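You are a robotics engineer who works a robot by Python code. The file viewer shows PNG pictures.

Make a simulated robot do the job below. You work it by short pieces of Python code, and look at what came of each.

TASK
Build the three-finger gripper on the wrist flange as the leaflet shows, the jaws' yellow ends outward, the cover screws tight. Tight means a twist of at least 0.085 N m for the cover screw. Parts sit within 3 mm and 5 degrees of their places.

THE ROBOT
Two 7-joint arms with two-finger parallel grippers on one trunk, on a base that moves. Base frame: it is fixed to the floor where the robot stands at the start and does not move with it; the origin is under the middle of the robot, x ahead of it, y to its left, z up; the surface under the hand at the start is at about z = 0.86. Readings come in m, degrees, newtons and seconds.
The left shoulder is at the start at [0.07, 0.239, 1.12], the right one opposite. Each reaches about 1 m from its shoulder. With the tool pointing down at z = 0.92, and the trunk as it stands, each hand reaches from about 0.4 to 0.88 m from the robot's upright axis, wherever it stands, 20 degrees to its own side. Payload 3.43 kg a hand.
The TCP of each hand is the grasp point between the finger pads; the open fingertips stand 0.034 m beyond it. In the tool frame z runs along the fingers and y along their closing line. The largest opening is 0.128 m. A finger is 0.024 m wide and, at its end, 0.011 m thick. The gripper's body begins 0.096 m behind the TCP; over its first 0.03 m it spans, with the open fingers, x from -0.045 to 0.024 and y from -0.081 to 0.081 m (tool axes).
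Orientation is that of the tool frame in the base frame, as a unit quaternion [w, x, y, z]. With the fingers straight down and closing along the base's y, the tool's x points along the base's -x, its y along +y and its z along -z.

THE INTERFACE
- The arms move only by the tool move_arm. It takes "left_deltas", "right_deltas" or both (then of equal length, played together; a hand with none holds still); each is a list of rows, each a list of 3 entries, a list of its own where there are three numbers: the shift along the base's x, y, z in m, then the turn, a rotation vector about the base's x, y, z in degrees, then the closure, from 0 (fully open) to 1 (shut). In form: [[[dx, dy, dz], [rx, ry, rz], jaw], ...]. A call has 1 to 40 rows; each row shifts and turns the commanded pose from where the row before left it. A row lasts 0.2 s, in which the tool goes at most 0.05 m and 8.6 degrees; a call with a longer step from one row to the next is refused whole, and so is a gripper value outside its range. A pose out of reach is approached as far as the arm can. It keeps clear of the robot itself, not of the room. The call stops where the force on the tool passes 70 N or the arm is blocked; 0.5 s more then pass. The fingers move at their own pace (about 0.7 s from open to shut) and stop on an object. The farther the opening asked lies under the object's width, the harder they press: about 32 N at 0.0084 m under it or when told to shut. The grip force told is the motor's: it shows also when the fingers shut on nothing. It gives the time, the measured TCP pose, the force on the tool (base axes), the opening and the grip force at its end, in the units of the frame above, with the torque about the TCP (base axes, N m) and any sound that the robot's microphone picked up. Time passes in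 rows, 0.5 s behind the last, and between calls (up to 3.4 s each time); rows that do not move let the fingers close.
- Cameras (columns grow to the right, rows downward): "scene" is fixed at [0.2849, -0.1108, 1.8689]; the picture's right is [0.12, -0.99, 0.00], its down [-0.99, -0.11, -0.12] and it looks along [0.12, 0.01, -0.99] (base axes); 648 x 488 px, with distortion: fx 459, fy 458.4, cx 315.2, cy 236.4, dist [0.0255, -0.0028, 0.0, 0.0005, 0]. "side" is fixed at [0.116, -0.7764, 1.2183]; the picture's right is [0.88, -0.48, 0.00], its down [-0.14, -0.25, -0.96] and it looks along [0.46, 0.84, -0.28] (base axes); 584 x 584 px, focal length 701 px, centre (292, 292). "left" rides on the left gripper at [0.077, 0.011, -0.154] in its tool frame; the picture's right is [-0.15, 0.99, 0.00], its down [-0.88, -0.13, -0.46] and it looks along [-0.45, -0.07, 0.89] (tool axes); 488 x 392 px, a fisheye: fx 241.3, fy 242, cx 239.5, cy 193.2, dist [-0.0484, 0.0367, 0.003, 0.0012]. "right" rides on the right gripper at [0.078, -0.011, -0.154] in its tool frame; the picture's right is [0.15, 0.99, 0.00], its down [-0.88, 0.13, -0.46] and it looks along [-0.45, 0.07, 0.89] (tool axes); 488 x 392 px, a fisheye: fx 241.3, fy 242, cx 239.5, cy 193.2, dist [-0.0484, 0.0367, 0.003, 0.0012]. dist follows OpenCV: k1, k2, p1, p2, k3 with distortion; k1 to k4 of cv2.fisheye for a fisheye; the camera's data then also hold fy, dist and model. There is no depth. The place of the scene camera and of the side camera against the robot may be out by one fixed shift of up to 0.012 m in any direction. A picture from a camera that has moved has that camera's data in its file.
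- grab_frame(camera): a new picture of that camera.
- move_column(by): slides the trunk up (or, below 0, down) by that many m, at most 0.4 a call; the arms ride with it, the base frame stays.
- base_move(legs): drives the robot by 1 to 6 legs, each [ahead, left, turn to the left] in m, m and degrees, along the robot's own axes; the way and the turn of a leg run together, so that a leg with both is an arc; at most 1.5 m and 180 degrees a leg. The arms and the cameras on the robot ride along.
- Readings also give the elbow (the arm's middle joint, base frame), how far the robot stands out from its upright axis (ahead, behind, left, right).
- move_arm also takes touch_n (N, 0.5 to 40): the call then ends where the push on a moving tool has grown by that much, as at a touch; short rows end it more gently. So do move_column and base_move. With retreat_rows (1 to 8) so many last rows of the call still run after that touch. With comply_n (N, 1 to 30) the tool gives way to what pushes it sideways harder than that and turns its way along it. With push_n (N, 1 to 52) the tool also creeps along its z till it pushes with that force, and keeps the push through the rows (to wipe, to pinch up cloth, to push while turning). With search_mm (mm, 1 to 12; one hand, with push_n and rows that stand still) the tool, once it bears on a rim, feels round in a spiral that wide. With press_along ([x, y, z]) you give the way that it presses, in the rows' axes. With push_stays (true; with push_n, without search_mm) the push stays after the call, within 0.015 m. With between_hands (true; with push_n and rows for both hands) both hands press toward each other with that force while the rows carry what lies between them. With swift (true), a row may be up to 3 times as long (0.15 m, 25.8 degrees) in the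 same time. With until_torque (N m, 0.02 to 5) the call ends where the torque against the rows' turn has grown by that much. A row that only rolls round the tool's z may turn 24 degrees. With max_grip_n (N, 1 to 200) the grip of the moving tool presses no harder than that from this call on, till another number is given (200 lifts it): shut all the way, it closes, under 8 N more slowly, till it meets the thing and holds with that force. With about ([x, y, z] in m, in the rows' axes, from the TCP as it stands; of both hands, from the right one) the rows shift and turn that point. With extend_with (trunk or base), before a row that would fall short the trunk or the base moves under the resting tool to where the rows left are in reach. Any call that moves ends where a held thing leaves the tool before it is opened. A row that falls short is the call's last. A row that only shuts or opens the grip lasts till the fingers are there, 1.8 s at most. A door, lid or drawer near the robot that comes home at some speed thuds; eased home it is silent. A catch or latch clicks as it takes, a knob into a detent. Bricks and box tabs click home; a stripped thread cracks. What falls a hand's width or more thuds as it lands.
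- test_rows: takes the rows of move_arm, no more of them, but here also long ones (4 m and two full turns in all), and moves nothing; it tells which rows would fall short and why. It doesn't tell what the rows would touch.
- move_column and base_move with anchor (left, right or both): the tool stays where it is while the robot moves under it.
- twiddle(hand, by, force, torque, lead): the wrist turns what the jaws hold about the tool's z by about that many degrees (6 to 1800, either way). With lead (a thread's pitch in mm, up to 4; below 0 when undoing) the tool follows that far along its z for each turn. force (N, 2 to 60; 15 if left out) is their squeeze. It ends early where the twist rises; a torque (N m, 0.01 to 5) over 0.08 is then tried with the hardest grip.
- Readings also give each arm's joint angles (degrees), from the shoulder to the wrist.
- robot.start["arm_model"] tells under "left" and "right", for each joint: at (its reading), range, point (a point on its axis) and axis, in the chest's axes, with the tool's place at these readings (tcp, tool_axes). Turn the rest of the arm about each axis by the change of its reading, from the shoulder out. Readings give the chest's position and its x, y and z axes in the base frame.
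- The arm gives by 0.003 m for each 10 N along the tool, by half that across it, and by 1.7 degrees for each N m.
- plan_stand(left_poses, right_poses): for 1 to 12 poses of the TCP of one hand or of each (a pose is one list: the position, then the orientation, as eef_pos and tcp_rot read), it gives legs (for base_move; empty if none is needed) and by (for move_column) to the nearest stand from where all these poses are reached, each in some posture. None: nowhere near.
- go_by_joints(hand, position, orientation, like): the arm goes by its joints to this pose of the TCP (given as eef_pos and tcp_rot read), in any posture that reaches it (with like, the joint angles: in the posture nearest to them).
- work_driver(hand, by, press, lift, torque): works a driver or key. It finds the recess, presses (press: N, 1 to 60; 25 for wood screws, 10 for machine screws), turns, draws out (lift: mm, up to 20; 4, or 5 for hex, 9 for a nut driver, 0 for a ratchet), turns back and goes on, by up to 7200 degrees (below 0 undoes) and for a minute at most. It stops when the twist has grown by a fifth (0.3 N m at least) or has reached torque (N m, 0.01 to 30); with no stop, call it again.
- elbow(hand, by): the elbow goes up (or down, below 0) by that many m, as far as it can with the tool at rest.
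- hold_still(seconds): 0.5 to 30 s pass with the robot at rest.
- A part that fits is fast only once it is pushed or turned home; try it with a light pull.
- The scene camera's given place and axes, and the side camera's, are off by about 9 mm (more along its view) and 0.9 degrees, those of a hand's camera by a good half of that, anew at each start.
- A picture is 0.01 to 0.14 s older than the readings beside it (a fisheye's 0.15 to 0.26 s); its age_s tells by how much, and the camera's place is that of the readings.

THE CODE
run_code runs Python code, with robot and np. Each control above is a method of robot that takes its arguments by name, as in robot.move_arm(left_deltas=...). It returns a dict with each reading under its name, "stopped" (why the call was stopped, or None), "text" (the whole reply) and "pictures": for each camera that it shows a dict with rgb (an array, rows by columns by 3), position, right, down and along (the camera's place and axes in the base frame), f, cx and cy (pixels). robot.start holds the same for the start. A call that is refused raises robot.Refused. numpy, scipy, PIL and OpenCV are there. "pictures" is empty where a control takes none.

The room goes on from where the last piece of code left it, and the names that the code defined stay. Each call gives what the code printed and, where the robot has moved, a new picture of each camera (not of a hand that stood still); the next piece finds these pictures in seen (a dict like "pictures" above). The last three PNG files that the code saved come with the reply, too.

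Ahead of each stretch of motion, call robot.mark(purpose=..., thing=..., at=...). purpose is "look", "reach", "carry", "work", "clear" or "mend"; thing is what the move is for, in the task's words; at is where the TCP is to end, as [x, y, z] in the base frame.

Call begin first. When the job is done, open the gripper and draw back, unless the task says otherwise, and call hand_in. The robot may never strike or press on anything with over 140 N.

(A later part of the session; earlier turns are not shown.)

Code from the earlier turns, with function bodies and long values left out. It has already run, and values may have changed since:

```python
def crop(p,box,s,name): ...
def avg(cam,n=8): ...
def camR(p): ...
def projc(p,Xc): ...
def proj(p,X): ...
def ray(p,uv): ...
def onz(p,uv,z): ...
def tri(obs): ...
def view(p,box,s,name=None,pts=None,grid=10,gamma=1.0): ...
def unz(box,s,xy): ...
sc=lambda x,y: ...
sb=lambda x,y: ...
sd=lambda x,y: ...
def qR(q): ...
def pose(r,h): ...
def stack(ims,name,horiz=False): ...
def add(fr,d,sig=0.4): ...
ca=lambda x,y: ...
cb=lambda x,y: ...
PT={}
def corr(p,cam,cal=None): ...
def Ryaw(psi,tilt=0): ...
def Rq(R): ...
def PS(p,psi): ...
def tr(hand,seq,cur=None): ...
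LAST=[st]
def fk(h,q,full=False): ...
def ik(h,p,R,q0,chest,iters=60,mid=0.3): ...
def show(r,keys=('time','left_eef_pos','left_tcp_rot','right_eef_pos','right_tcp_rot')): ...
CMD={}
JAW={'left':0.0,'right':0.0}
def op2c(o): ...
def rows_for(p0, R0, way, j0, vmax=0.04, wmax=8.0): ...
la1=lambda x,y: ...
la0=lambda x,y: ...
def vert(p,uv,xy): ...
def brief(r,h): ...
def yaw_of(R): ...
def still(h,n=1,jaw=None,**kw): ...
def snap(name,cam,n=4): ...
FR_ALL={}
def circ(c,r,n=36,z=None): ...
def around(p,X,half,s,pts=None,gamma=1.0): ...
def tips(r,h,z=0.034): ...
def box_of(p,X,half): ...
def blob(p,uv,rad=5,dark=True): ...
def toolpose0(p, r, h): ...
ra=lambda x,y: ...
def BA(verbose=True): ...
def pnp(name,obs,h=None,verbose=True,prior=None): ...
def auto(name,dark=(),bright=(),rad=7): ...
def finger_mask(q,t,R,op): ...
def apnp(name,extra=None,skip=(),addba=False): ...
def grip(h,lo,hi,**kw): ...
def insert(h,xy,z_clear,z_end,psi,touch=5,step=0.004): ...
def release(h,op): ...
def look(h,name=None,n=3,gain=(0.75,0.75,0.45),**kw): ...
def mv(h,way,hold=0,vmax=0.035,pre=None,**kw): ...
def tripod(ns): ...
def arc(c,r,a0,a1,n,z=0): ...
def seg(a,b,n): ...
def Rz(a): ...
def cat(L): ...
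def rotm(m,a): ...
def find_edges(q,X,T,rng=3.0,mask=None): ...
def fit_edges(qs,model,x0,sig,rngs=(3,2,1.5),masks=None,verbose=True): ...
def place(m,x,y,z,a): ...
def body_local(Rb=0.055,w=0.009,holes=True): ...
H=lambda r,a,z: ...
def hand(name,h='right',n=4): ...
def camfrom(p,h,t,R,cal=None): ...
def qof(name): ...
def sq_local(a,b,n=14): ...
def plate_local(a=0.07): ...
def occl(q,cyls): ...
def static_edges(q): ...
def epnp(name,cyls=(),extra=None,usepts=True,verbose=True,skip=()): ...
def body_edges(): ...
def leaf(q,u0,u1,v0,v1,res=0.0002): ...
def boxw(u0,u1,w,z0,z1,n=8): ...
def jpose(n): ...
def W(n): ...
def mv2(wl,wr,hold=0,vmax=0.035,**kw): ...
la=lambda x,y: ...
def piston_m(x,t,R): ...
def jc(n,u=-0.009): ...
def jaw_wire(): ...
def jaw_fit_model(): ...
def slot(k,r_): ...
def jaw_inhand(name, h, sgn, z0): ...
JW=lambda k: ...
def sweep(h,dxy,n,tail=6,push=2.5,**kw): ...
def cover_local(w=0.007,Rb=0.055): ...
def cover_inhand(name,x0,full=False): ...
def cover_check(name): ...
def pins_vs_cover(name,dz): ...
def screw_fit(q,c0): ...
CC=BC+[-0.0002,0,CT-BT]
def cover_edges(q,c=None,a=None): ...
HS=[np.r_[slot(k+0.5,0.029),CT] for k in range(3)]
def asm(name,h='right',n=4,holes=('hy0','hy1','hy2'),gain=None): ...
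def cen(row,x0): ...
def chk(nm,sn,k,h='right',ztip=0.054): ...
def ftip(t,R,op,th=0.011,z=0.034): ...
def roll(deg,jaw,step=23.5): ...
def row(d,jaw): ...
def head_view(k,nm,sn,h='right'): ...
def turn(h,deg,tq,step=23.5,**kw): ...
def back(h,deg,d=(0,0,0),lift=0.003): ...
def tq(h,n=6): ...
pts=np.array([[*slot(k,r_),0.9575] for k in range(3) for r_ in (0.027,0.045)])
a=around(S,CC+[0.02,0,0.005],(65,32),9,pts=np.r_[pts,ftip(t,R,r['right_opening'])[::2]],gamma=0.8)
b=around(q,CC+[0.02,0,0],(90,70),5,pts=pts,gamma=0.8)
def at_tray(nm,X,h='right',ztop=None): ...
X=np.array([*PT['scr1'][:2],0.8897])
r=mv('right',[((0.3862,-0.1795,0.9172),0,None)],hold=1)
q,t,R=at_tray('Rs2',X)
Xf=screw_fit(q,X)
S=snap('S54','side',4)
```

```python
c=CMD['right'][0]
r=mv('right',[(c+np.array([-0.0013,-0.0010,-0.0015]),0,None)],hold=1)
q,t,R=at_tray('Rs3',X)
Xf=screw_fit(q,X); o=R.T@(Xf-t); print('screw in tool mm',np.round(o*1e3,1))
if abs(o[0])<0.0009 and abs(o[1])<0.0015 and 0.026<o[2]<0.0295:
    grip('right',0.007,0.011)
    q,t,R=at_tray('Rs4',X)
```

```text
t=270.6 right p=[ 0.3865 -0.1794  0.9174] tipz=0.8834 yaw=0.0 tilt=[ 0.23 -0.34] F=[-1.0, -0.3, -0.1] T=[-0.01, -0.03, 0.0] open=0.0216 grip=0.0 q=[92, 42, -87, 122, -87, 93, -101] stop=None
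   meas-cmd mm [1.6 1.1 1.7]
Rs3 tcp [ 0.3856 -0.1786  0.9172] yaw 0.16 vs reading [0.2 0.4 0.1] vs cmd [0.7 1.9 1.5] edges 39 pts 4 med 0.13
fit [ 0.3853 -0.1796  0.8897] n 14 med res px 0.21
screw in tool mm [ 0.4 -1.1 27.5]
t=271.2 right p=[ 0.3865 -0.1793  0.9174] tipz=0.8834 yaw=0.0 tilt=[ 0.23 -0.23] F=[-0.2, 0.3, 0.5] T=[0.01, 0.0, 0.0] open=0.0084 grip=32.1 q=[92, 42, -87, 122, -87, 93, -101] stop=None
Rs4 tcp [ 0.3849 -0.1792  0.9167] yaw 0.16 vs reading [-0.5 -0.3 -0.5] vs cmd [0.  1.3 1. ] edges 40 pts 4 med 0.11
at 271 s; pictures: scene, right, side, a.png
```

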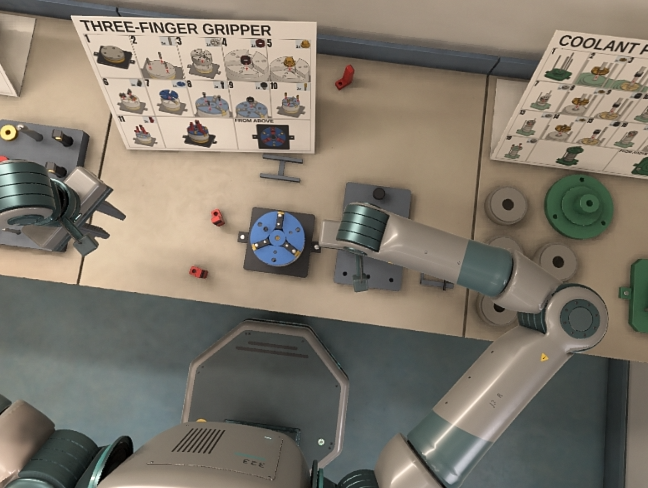

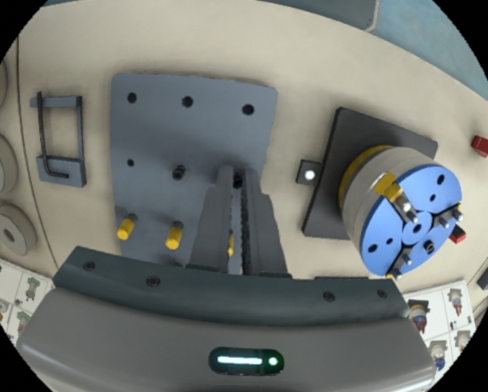

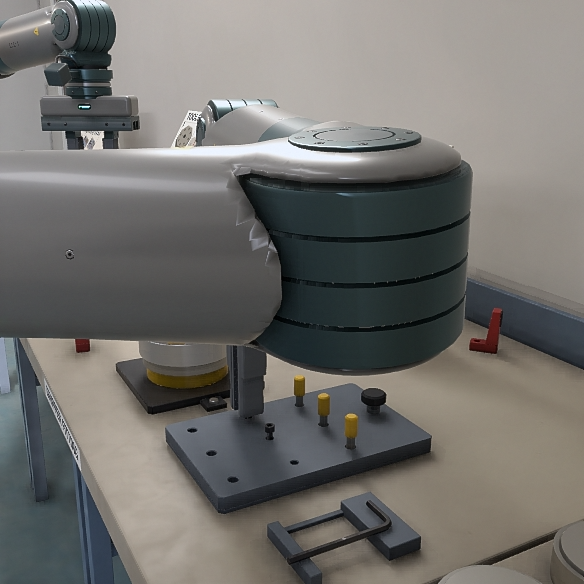

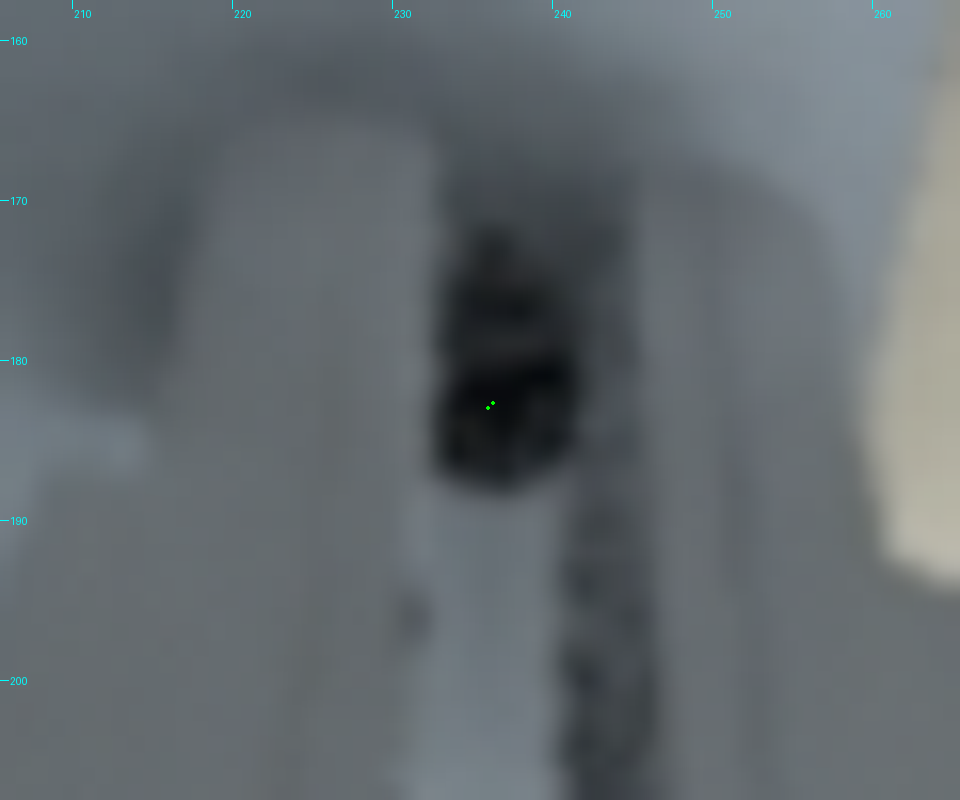

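```python
k=1
robot.mark(purpose='carry',thing='second cover screw',at=[0.3483,-0.0284,0.984])
c=CMD['right'][0].copy()
r=mv('right',[((c[0]+0.0003,c[1]+0.0008,0.938),0,None,0.012),((0.383,-0.172,0.985),0,None),((0.368,-0.110,1.020),0,None),((0.349,-0.034,1.020),0,None),((0.3477,-0.0290,1.012),0,None),((0.3477,-0.0290,1.002),0,None,0.006)],hold=1)
q,t,R,S=chk('Rk14','S55',k,ztip=0.053)
g=S['rgb'].astype(float); u,v=proj(S,HS[k])[0]; print(u,v)
for y in range(int(v)-14,int(v)+3):
    print(y,np.round(cen(g[y,int(u)-6:int(u)+8].mean(1),int(u)-6),2))
```

```text
t=274.7 right p=[ 0.3489 -0.0276  1.0024] tipz=0.9684 yaw=0.0 tilt=[ 0.11 -0.23] F=[0.1, -0.1, 0.4] T=[0.01, -0.01, 0.01] open=0.0084 grip=32.2 q=[101, 21, -83, 117, -76, 95, -84] stop=None
   meas-cmd mm [1.2 1.4 0.4]
Rk14 tcp [ 0.3484 -0.026   1.0021] yaw 0.01 vs reading [-0.6  2.1 -0.2] vs cmd [0.7 3.  0.1] edges 49 pts 5 med 0.19
160.61712721149556 314.9368512289124
300 [163.87   1.05]
301 [160.43   4.34]
302 [160.54   4.86]
303 [160.34   4.28]
304 [160.3    4.73]
305 [162.91   2.48]
306 [161.44   2.41]
307 [159.81   5.14]
308 [162.1   5.4]
309 [163.03   4.33]
310 [161.99   3.51]
311 [161.62   4.01]
312 [161.54   3.17]
313 [161.92   1.07]
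code97:6: RuntimeWarning: invalid value encountered in scalar divide
  return x0+(w*np.arange(len(row))).sum()/w.sum(), w.sum()
314 [nan  0.]
315 [160.57   3.33]
316 [160.44   3.51]
at 275 s; pictures: scene, right, side, a.png
```

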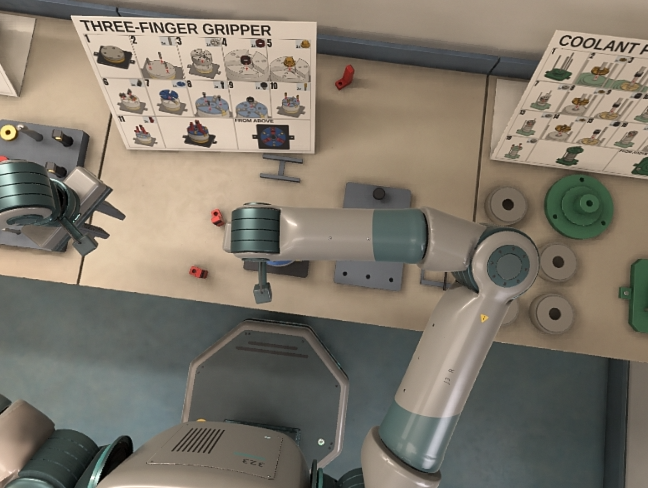

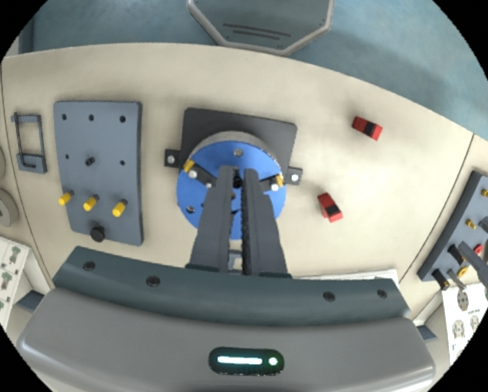

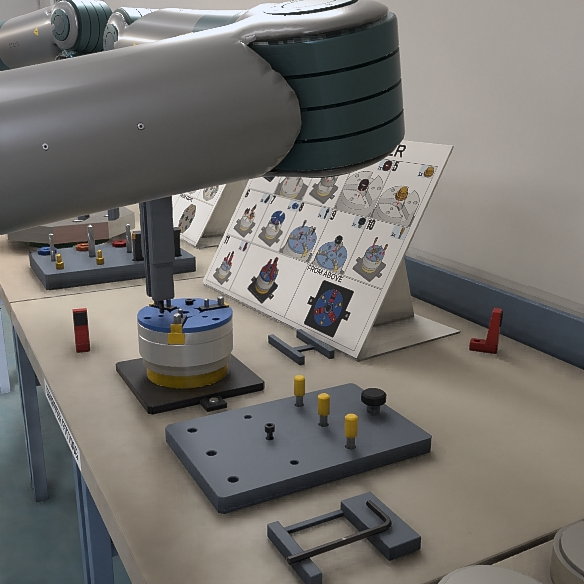

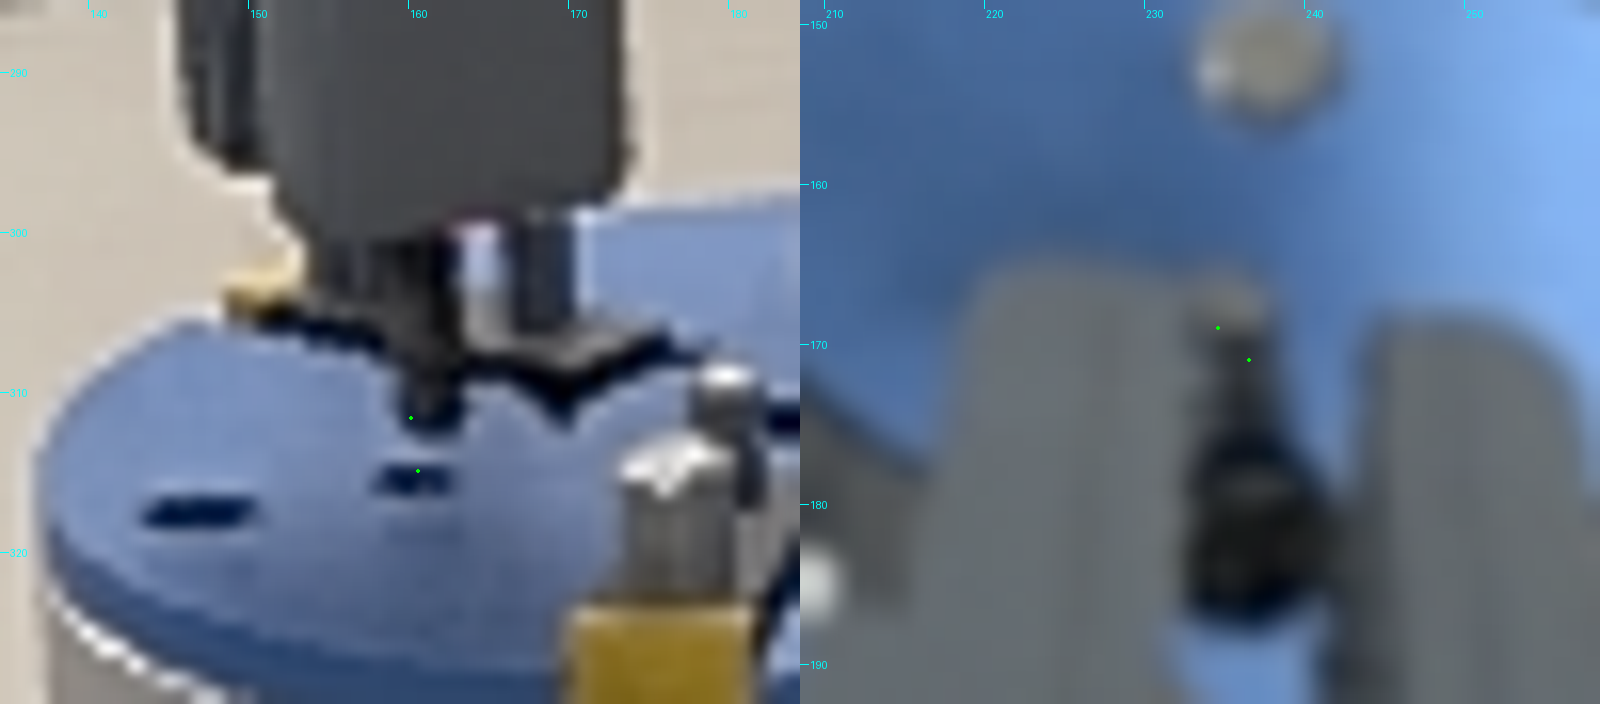

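```python
c=CMD['right'][0].copy()
mv('right',[((c[0]-0.0018,c[1]-0.0011,c[2]-0.001),0,None)],hold=1)
def rows_cen(S,k,lo=8):
    g=S['rgb'].astype(float); u,v=proj(S,HS[k])[0]
    with np.errstate(all='ignore'):
        for y in range(int(v)-lo,int(v)+3): print(y,np.round(cen(g[y,int(u)-6:int(u)+8].mean(1),int(u)-6),2))
q,t,R,S=chk('Rk15','S56',k,ztip=0.053); rows_cen(S,k,6)
```

```text
t=275.3 right p=[ 0.3468 -0.0306  1.0039] tipz=0.9699 yaw=0.0 tilt=[ 0.23 -0.23] F=[-0.4, -0.2, -0.9] T=[0.01, 0.0, -0.03] open=0.0084 grip=31.8 q=[101, 22, -83, 117, -76, 95, -83] stop=None
   meas-cmd mm [ 0.9 -0.5  2.9]
Rk15 tcp [ 0.3467 -0.0274  1.0021] yaw 0.01 vs reading [-0.1  2.6 -1.2] vs cmd [0.8 2.7 1.1] edges 48 pts 5 med 0.2
308 [161.81   6.58]
309 [161.67   3.73]
310 [160.39   3.53]
311 [159.87   3.6 ]
312 [159.82   3.46]
313 [159.67   2.55]
314 [nan  0.]
315 [160.66   3.61]
316 [160.33   3.63]
at 275 s; pictures: scene, side, a.png
```

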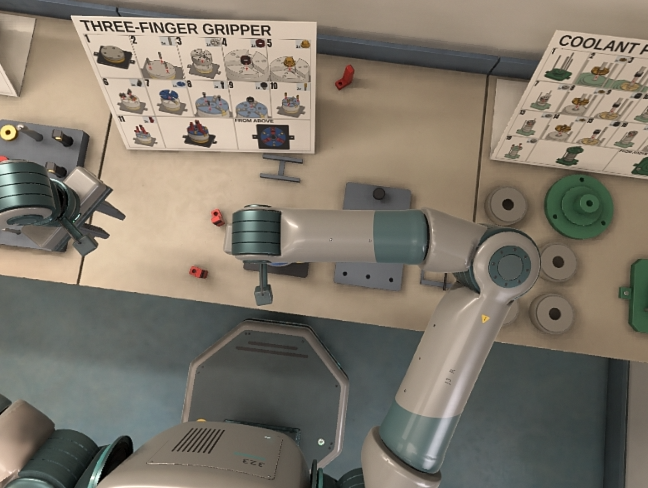

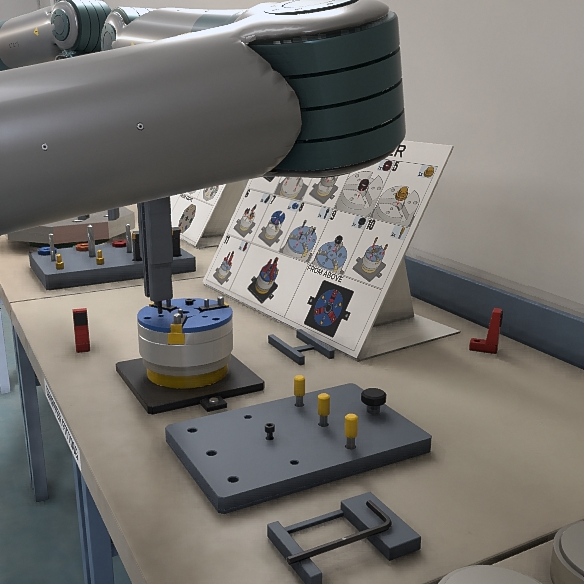

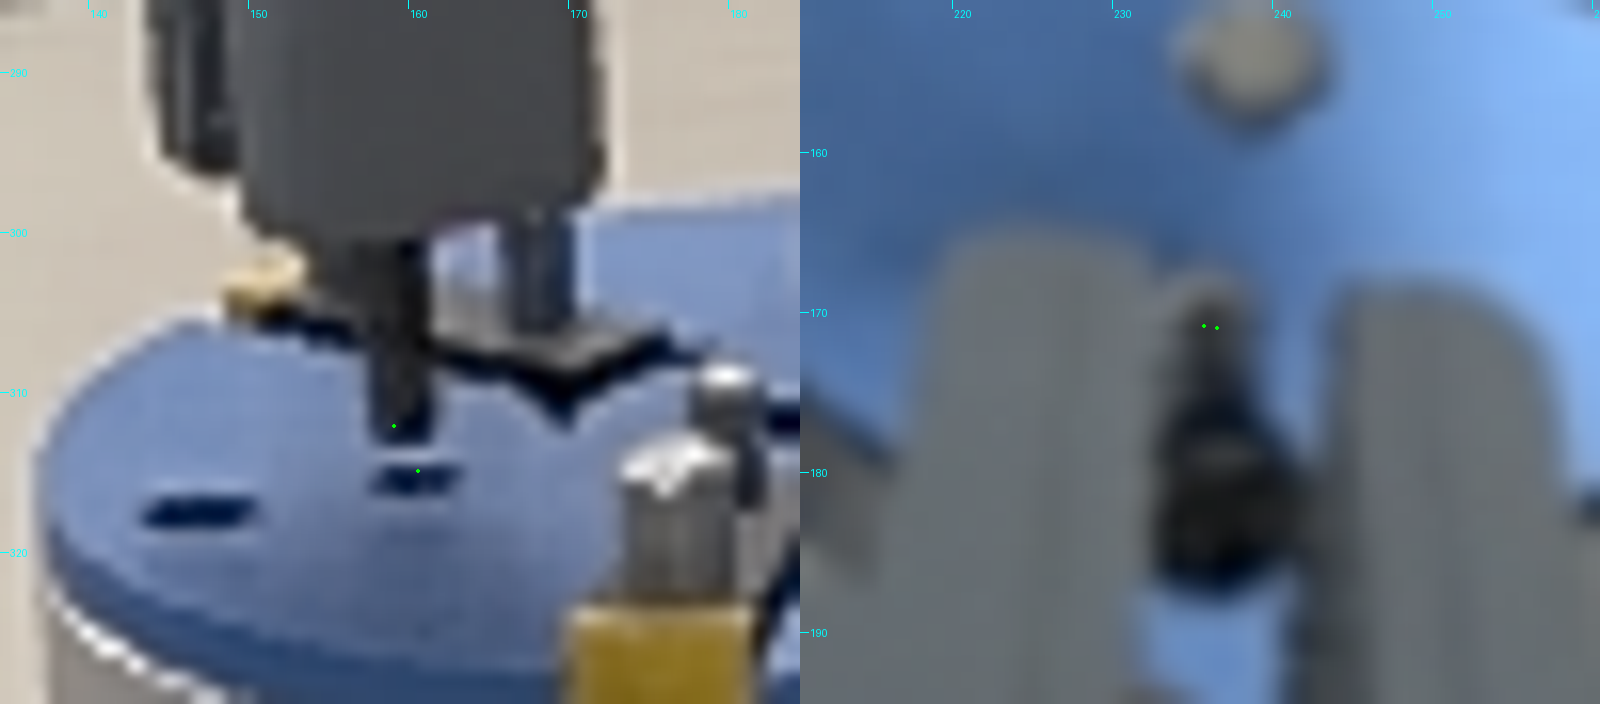

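```python
c=CMD['right'][0].copy()
r=mv('right',[((c[0]+0.0003,c[1]-0.0003,c[2]-0.001),0,None),((c[0]+0.0003,c[1]-0.0003,0.9860),0,None,0.0025),((c[0]+0.0006,c[1]-0.0003,0.9810),0,None,0.001)],touch_n=5)
q,t,R,S=chk('Rk16','S57',k,ztip=0.0275)
```

```text
t=278.1 right p=[ 0.3461 -0.0311  0.9841] tipz=0.9501 yaw=0.0 tilt=[ 0.23 -0.23] F=[-0.5, 0.8, 3.5] T=[0.01, 0.0, 0.01] open=0.0084 grip=32.8 q=[99, 22, -84, 118, -78, 94, -83] stop=None
   meas-cmd mm [-0.4 -0.7  3.1]
Rk16 tcp [ 0.3462 -0.0277  0.9831] yaw 0.01 vs reading [0.5 2.2 0. ] vs cmd [-0.3  2.7  2.1] edges 49 pts 5 med 0.2
at 278 s; pictures: scene, right, side, a.png
```

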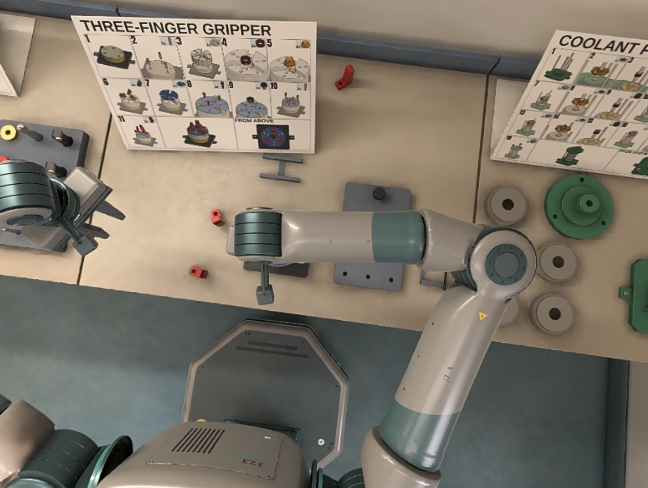

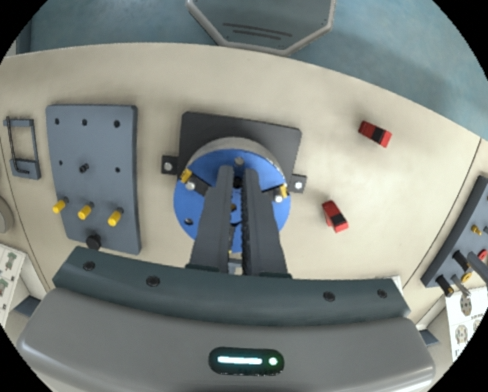

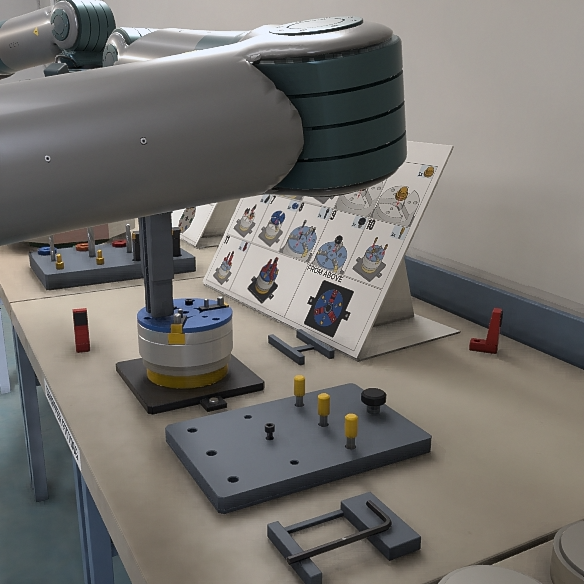

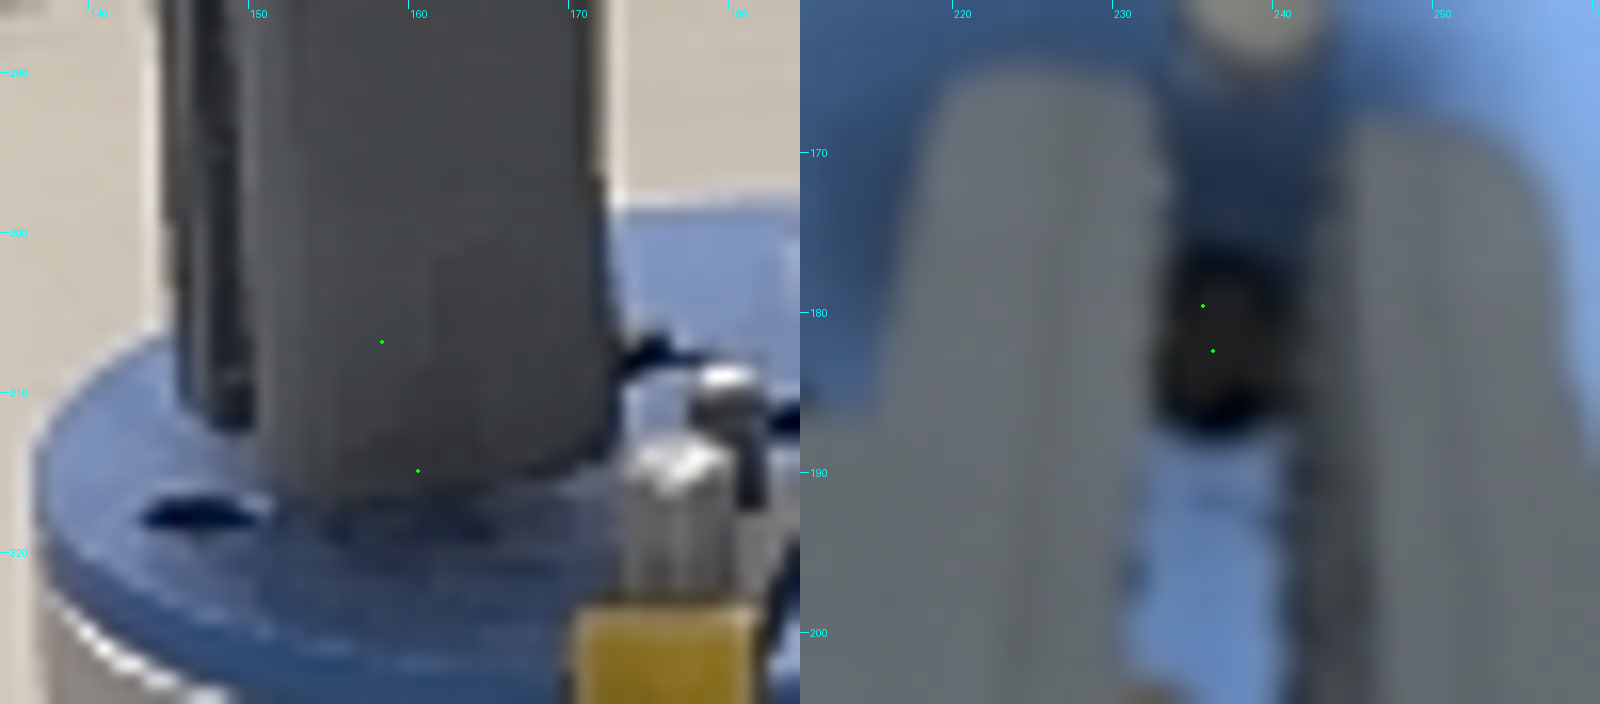

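```python
robot.mark(purpose='work',thing='second cover screw',at=[0.3483,-0.0284,0.9825])
d=np.array([0.0015,0.0003,0.0007]); CMD['right'][0]+=d
r=robot.move_arm(right_deltas=row(d,1.0)+roll(-243,1.0),until_torque=0.09); LAST[0]=r; brief(r,'right')
if not r['stopped']:
    back('right',315)
    q,t,R,S=head_view(k,'Rk17','S58')
```

```text
t=281.1 right p=[ 0.3489 -0.0308  0.9832] tipz=0.9492 yaw=116.7 tilt=[-0.1   0.06] F=[2.5, -2.5, 0.5] T=[-0.01, -0.08, 0.01] open=0.0084 grip=32.0 q=[120, 20, -108, 118, -68, 72, 153] stop=None
t=285.2 right p=[ 0.3479 -0.0299  0.9829] tipz=0.9489 yaw=72.3 tilt=[0.25 0.04] F=[0.7, -0.5, 0.5] T=[0.0, -0.01, 0.01] open=0.0145 grip=0.0 q=[95, 21, -79, 118, -80, 99, -154] stop=None
Rk17 tcp [ 0.3472 -0.0288  0.9851] yaw 72.31 vs reading [-1.1  0.4  1.7] vs cmd [-0.8  1.3  3.4] edges 54 pts 2 med 0.36
at 285 s; pictures: scene, right, side, a.png
```

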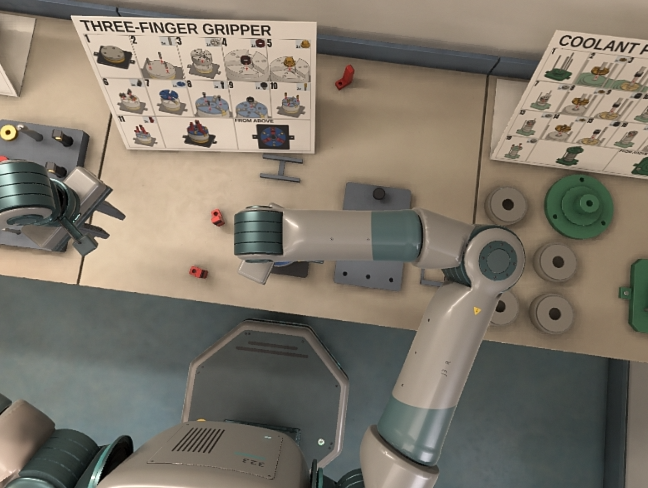

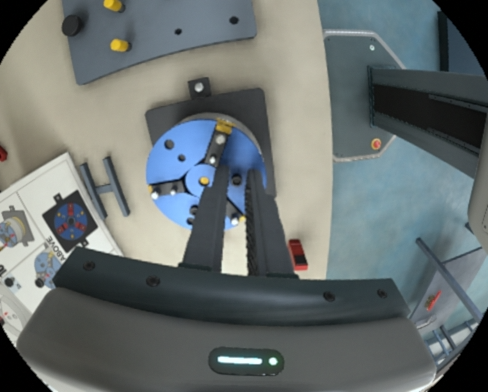

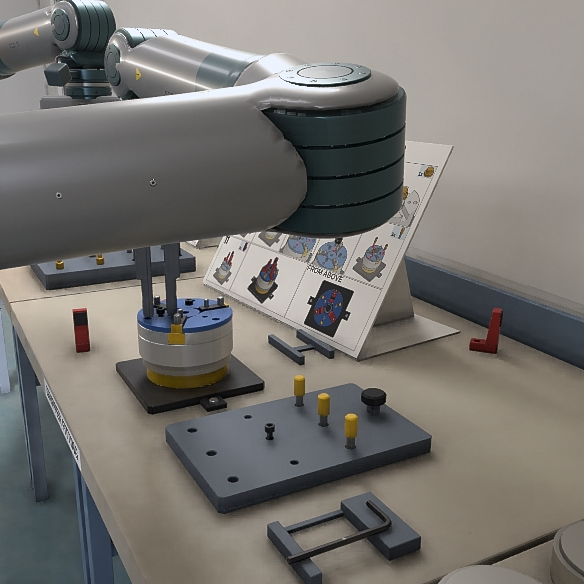

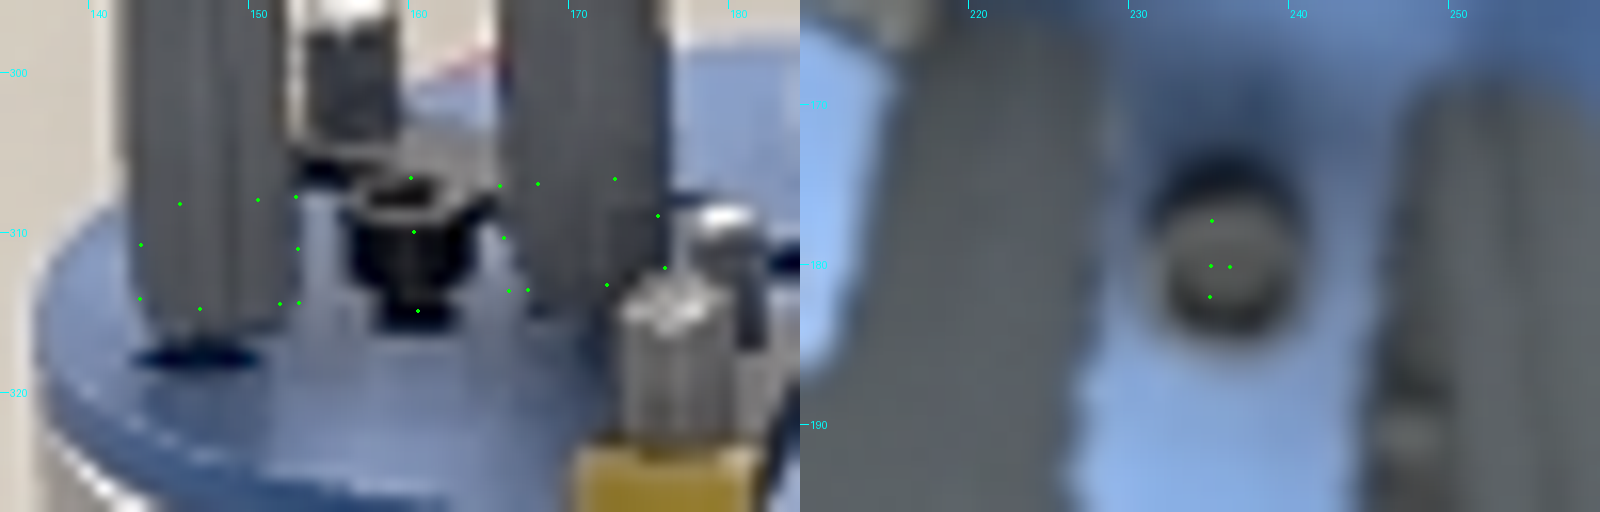

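```python
def shut(h,d=(0,0,0)):
    d=np.array(d,float); CMD[h][0]=CMD[h][0]+d
    rows=(row(d,JAW[h]) if np.abs(d).max()>0 else [])+row((0,0,0),1.0)
    r=robot.move_arm(**{h+'_deltas':rows}); LAST[0]=r; brief(r,h); JAW[h]=1.0
    assert 0.0068<r[h+'_opening']<0.011, r[h+'_opening']; return r
for i in range(3):
    shut('right',(0.0005,0,0) if i==0 else (0,0,0))
    r=turn('right',315,0.08)
    if r['stopped']: break
    back('right',315)
q,t,R,S=head_view(k,'Rk18','S59')
```

```text
t=285.9 right p=[ 0.3482 -0.0301  0.9828] tipz=0.9488 yaw=72.3 tilt=[0.25 0.04] F=[-0.8, 0.2, -0.5] T=[0.05, 0.04, 0.01] open=0.0087 grip=31.7 q=[95, 21, -79, 118, -80, 99, -155] stop=None
t=289.3 right p=[ 0.348  -0.0286  0.9818] tipz=0.9478 yaw=117.1 tilt=[0.04 0.51] F=[-3.3, 0.9, 0.3] T=[0.07, 0.08, -0.02] open=0.0086 grip=31.9 q=[118, 20, -107, 117, -68, 73, 153] stop=None
t=293.6 right p=[ 0.3489 -0.0303  0.9806] tipz=0.9466 yaw=72.0 tilt=[ 0.32 -0.05] F=[0.2, -0.3, 0.8] T=[0.0, 0.01, 0.0] open=0.0138 grip=0.0 q=[95, 21, -78, 118, -80, 100, -154] stop=None
t=294.1 right p=[ 0.3487 -0.0304  0.9805] tipz=0.9465 yaw=72.0 tilt=[0.19 0.13] F=[-1.5, 0.4, 0.3] T=[0.03, 0.03, 0.03] open=0.009 grip=31.6 q=[95, 21, -78, 118, -80, 100, -154] stop=None
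t=296.4 right p=[ 0.3498 -0.0301  0.9826] tipz=0.9486 yaw=-93.1 tilt=[-0.16  0.17] F=[-1.7, 1.6, 0.9] T=[0.03, 0.02, 0.0] open=0.009 grip=31.7 q=[104, 22, -90, 117, -76, 89, 9] stop=stopped in row 10 (right hand): the torque grew by the amount asked; the commanded pose is now the measured one
   stopped in row 10 (right hand): the torque grew by the amount asked; the commanded pose is now the measured one
Rk18 tcp [ 0.3482 -0.0313  0.9825] yaw -93.09 vs reading [-1.1 -2.2 -0.3] vs cmd [-0.3 -1.2  0.8] edges 33 pts 0 med 0.09
at 296 s; pictures: scene, right, side, a.png
```

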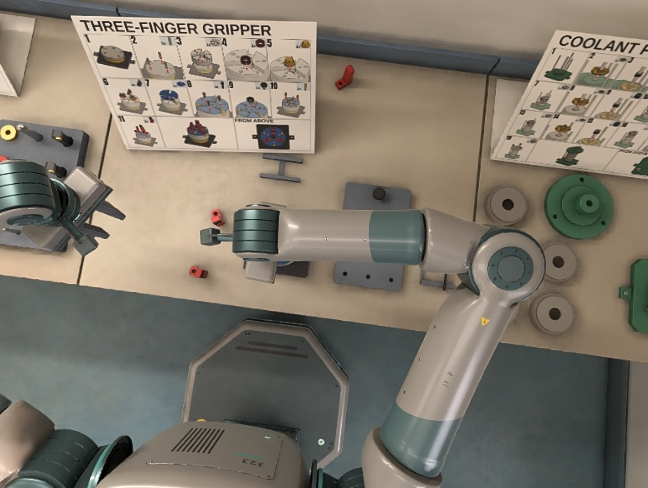

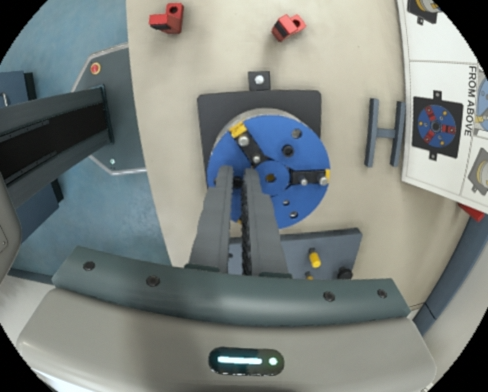

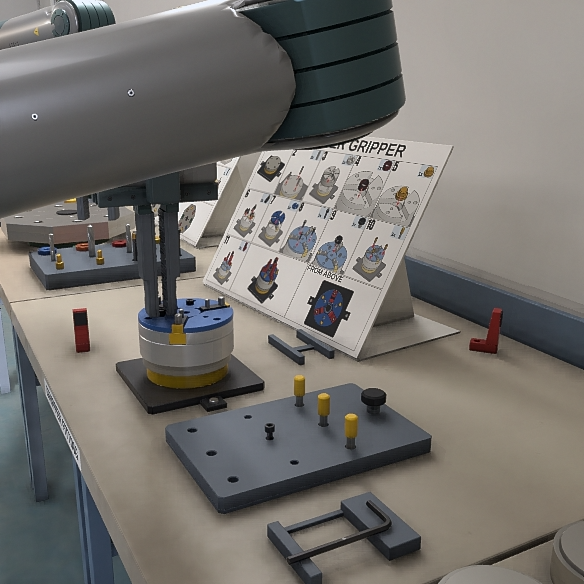

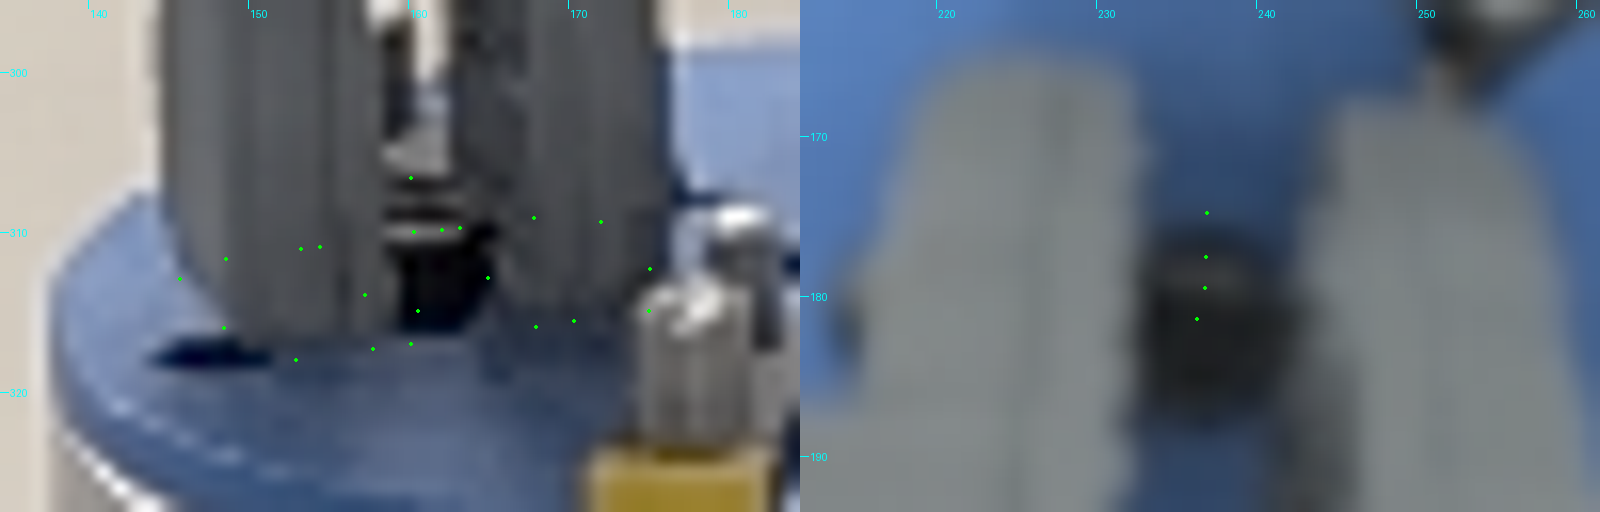

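```python
Sb=corr(FR_ALL['S53'][1],'side')
a=view(Sb,(128,285,248,390),7); b=view(S,(128,285,248,390),7)
stack([a,b],'a.png',True)
around(q,CC,(75,70),7,pts=pts,gamma=0.8).save('b.png')
```

```text
at 296 s; pictures: a.png, b.png
```

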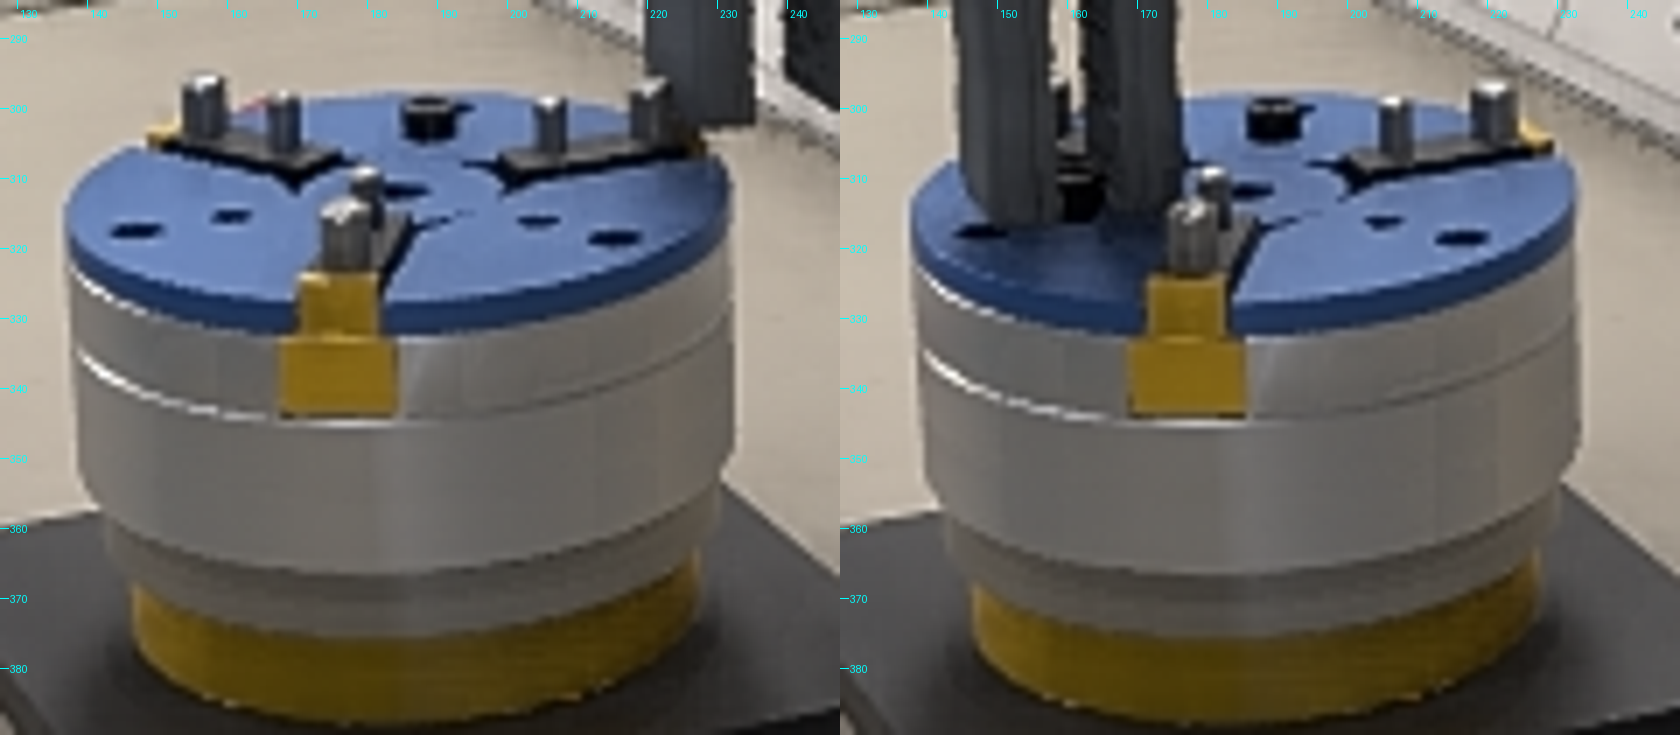

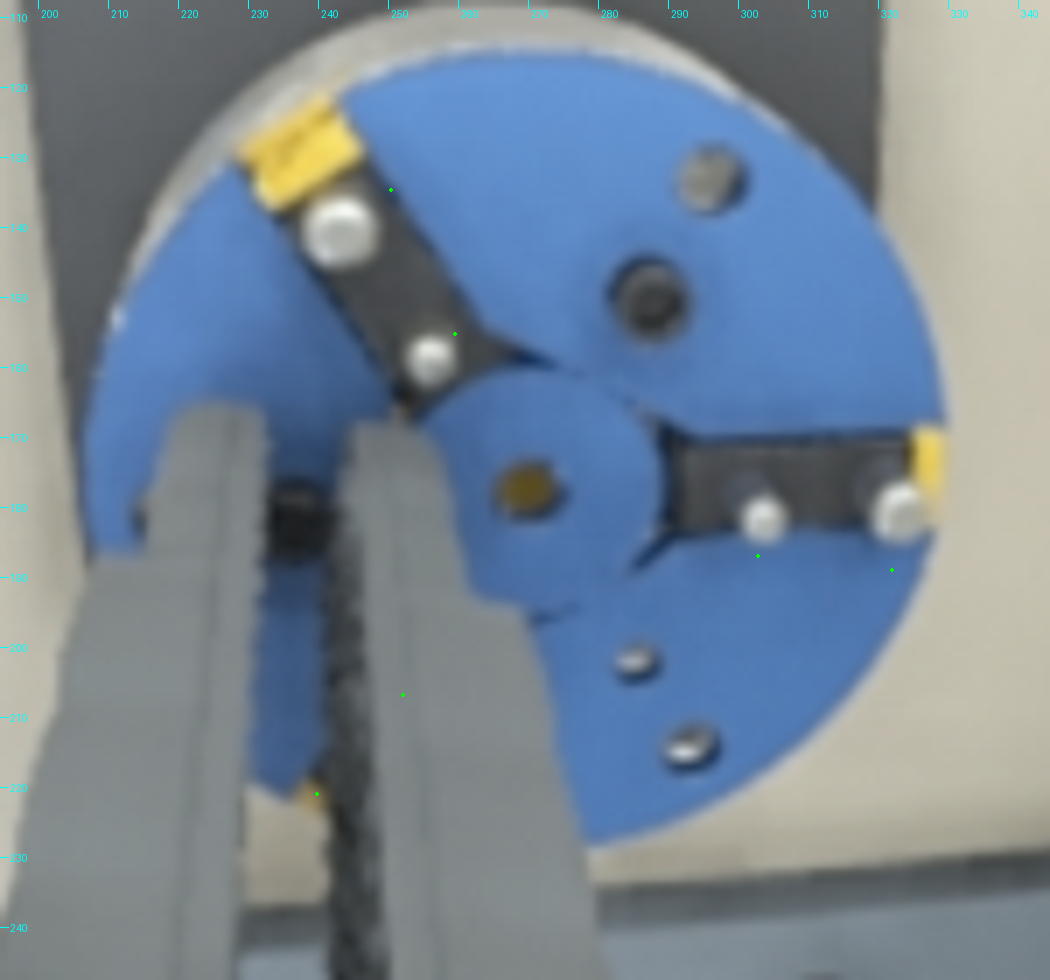

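```python
CMD['right']=[np.array([0.3490,-0.0300,0.9834]),Ryaw(-93)]
r=robot.move_arm(right_deltas=row((-0.0005,0,0.0008),1.0)+roll(-150,1.0),until_torque=0.08); LAST[0]=r; brief(r,'right')
if not r['stopped']:
    back('right',315)
    q,t,R,S=head_view(k,'Rk19','S60')
```

```text
t=298.5 right p=[ 0.3494 -0.0298  0.9808] tipz=0.9468 yaw=117.5 tilt=[-0.16 -0.04] F=[2.8, -2.5, -1.0] T=[-0.03, -0.09, 0.04] open=0.009 grip=31.8 q=[116, 20, -104, 118, -70, 75, 154] stop=None
t=302.6 right p=[ 0.3491 -0.0297  0.9847] tipz=0.9507 yaw=72.9 tilt=[-0.11  0.34] F=[-0.5, -0.3, 0.0] T=[-0.01, -0.01, 0.0] open=0.0137 grip=0.0 q=[94, 21, -77, 117, -80, 101, -155] stop=None
Rk19 tcp [ 0.3484 -0.0283  0.9849] yaw 72.93 vs reading [-0.7  1.2  0.7] vs cmd [-0.6  1.7  1.5] edges 55 pts 2 med 0.21
at 303 s; pictures: scene, right, side, a.png
```

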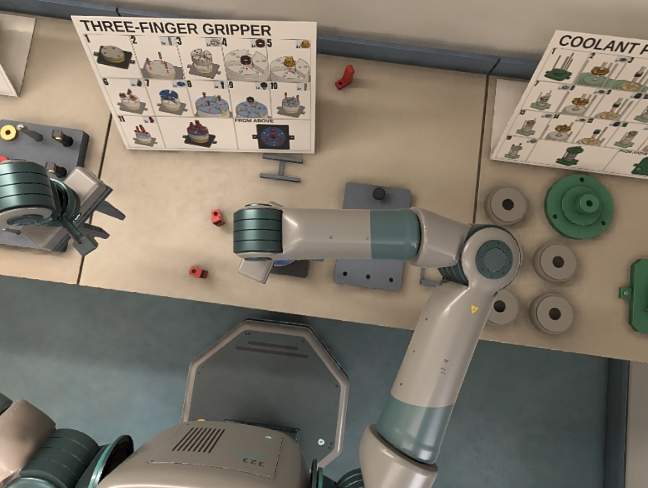

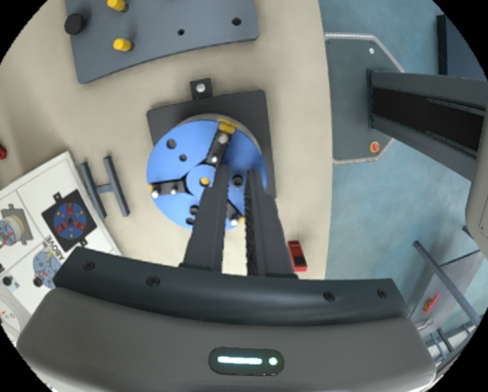

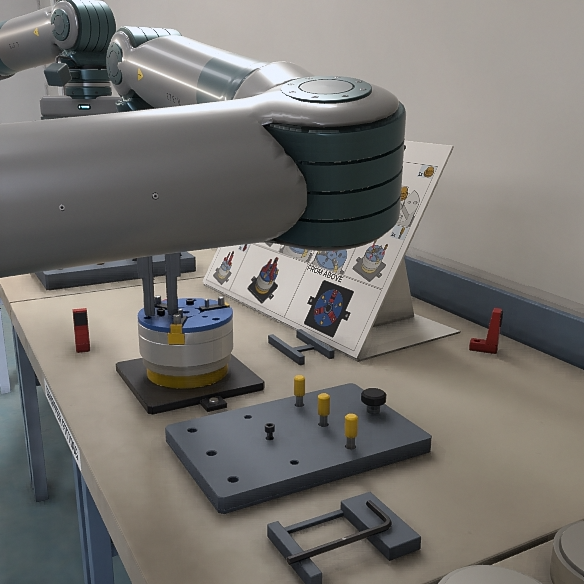

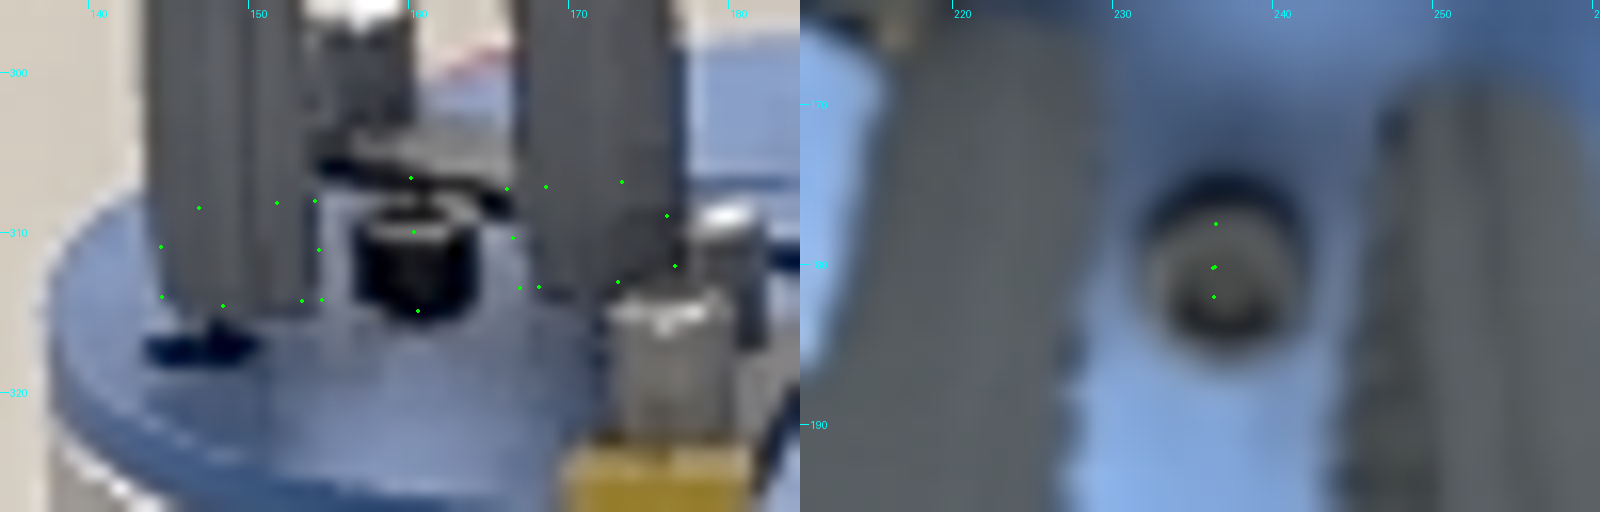

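```python
shut('right')
r=turn('right',315,0.08)
if not r['stopped']:
    back('right',315,d=(0,0,-0.0004))
    q,t,R,S=head_view(k,'Rk20','S61')
```

```text
t=303.2 right p=[ 0.3489 -0.0297  0.9847] tipz=0.9507 yaw=72.3 tilt=[-0.32  0.05] F=[-1.0, 0.9, 1.1] T=[0.02, 0.01, 0.01] open=0.0083 grip=32.0 q=[94, 21, -78, 117, -80, 101, -154] stop=None
t=306.6 right p=[ 0.3502 -0.0303  0.9823] tipz=0.9483 yaw=117.2 tilt=[-0.28 -0.23] F=[1.3, -2.1, 0.2] T=[-0.04, -0.03, -0.04] open=0.0083 grip=31.8 q=[116, 20, -104, 118, -70, 76, 154] stop=None
t=310.7 right p=[ 0.3495 -0.0295  0.9833] tipz=0.9493 yaw=72.9 tilt=[-0.09 -0.07] F=[-0.1, 0.2, 0.7] T=[0.01, -0.03, 0.01] open=0.0137 grip=0.1 q=[96, 21, -80, 117, -79, 98, -155] stop=None
Rk20 tcp [ 0.3483 -0.0259  0.9835] yaw 72.24 vs reading [-1.2  2.7  0.1] vs cmd [-0.7  4.1  0.5] edges 55 pts 2 med 0.28
at 311 s; pictures: scene, side, a.png
```

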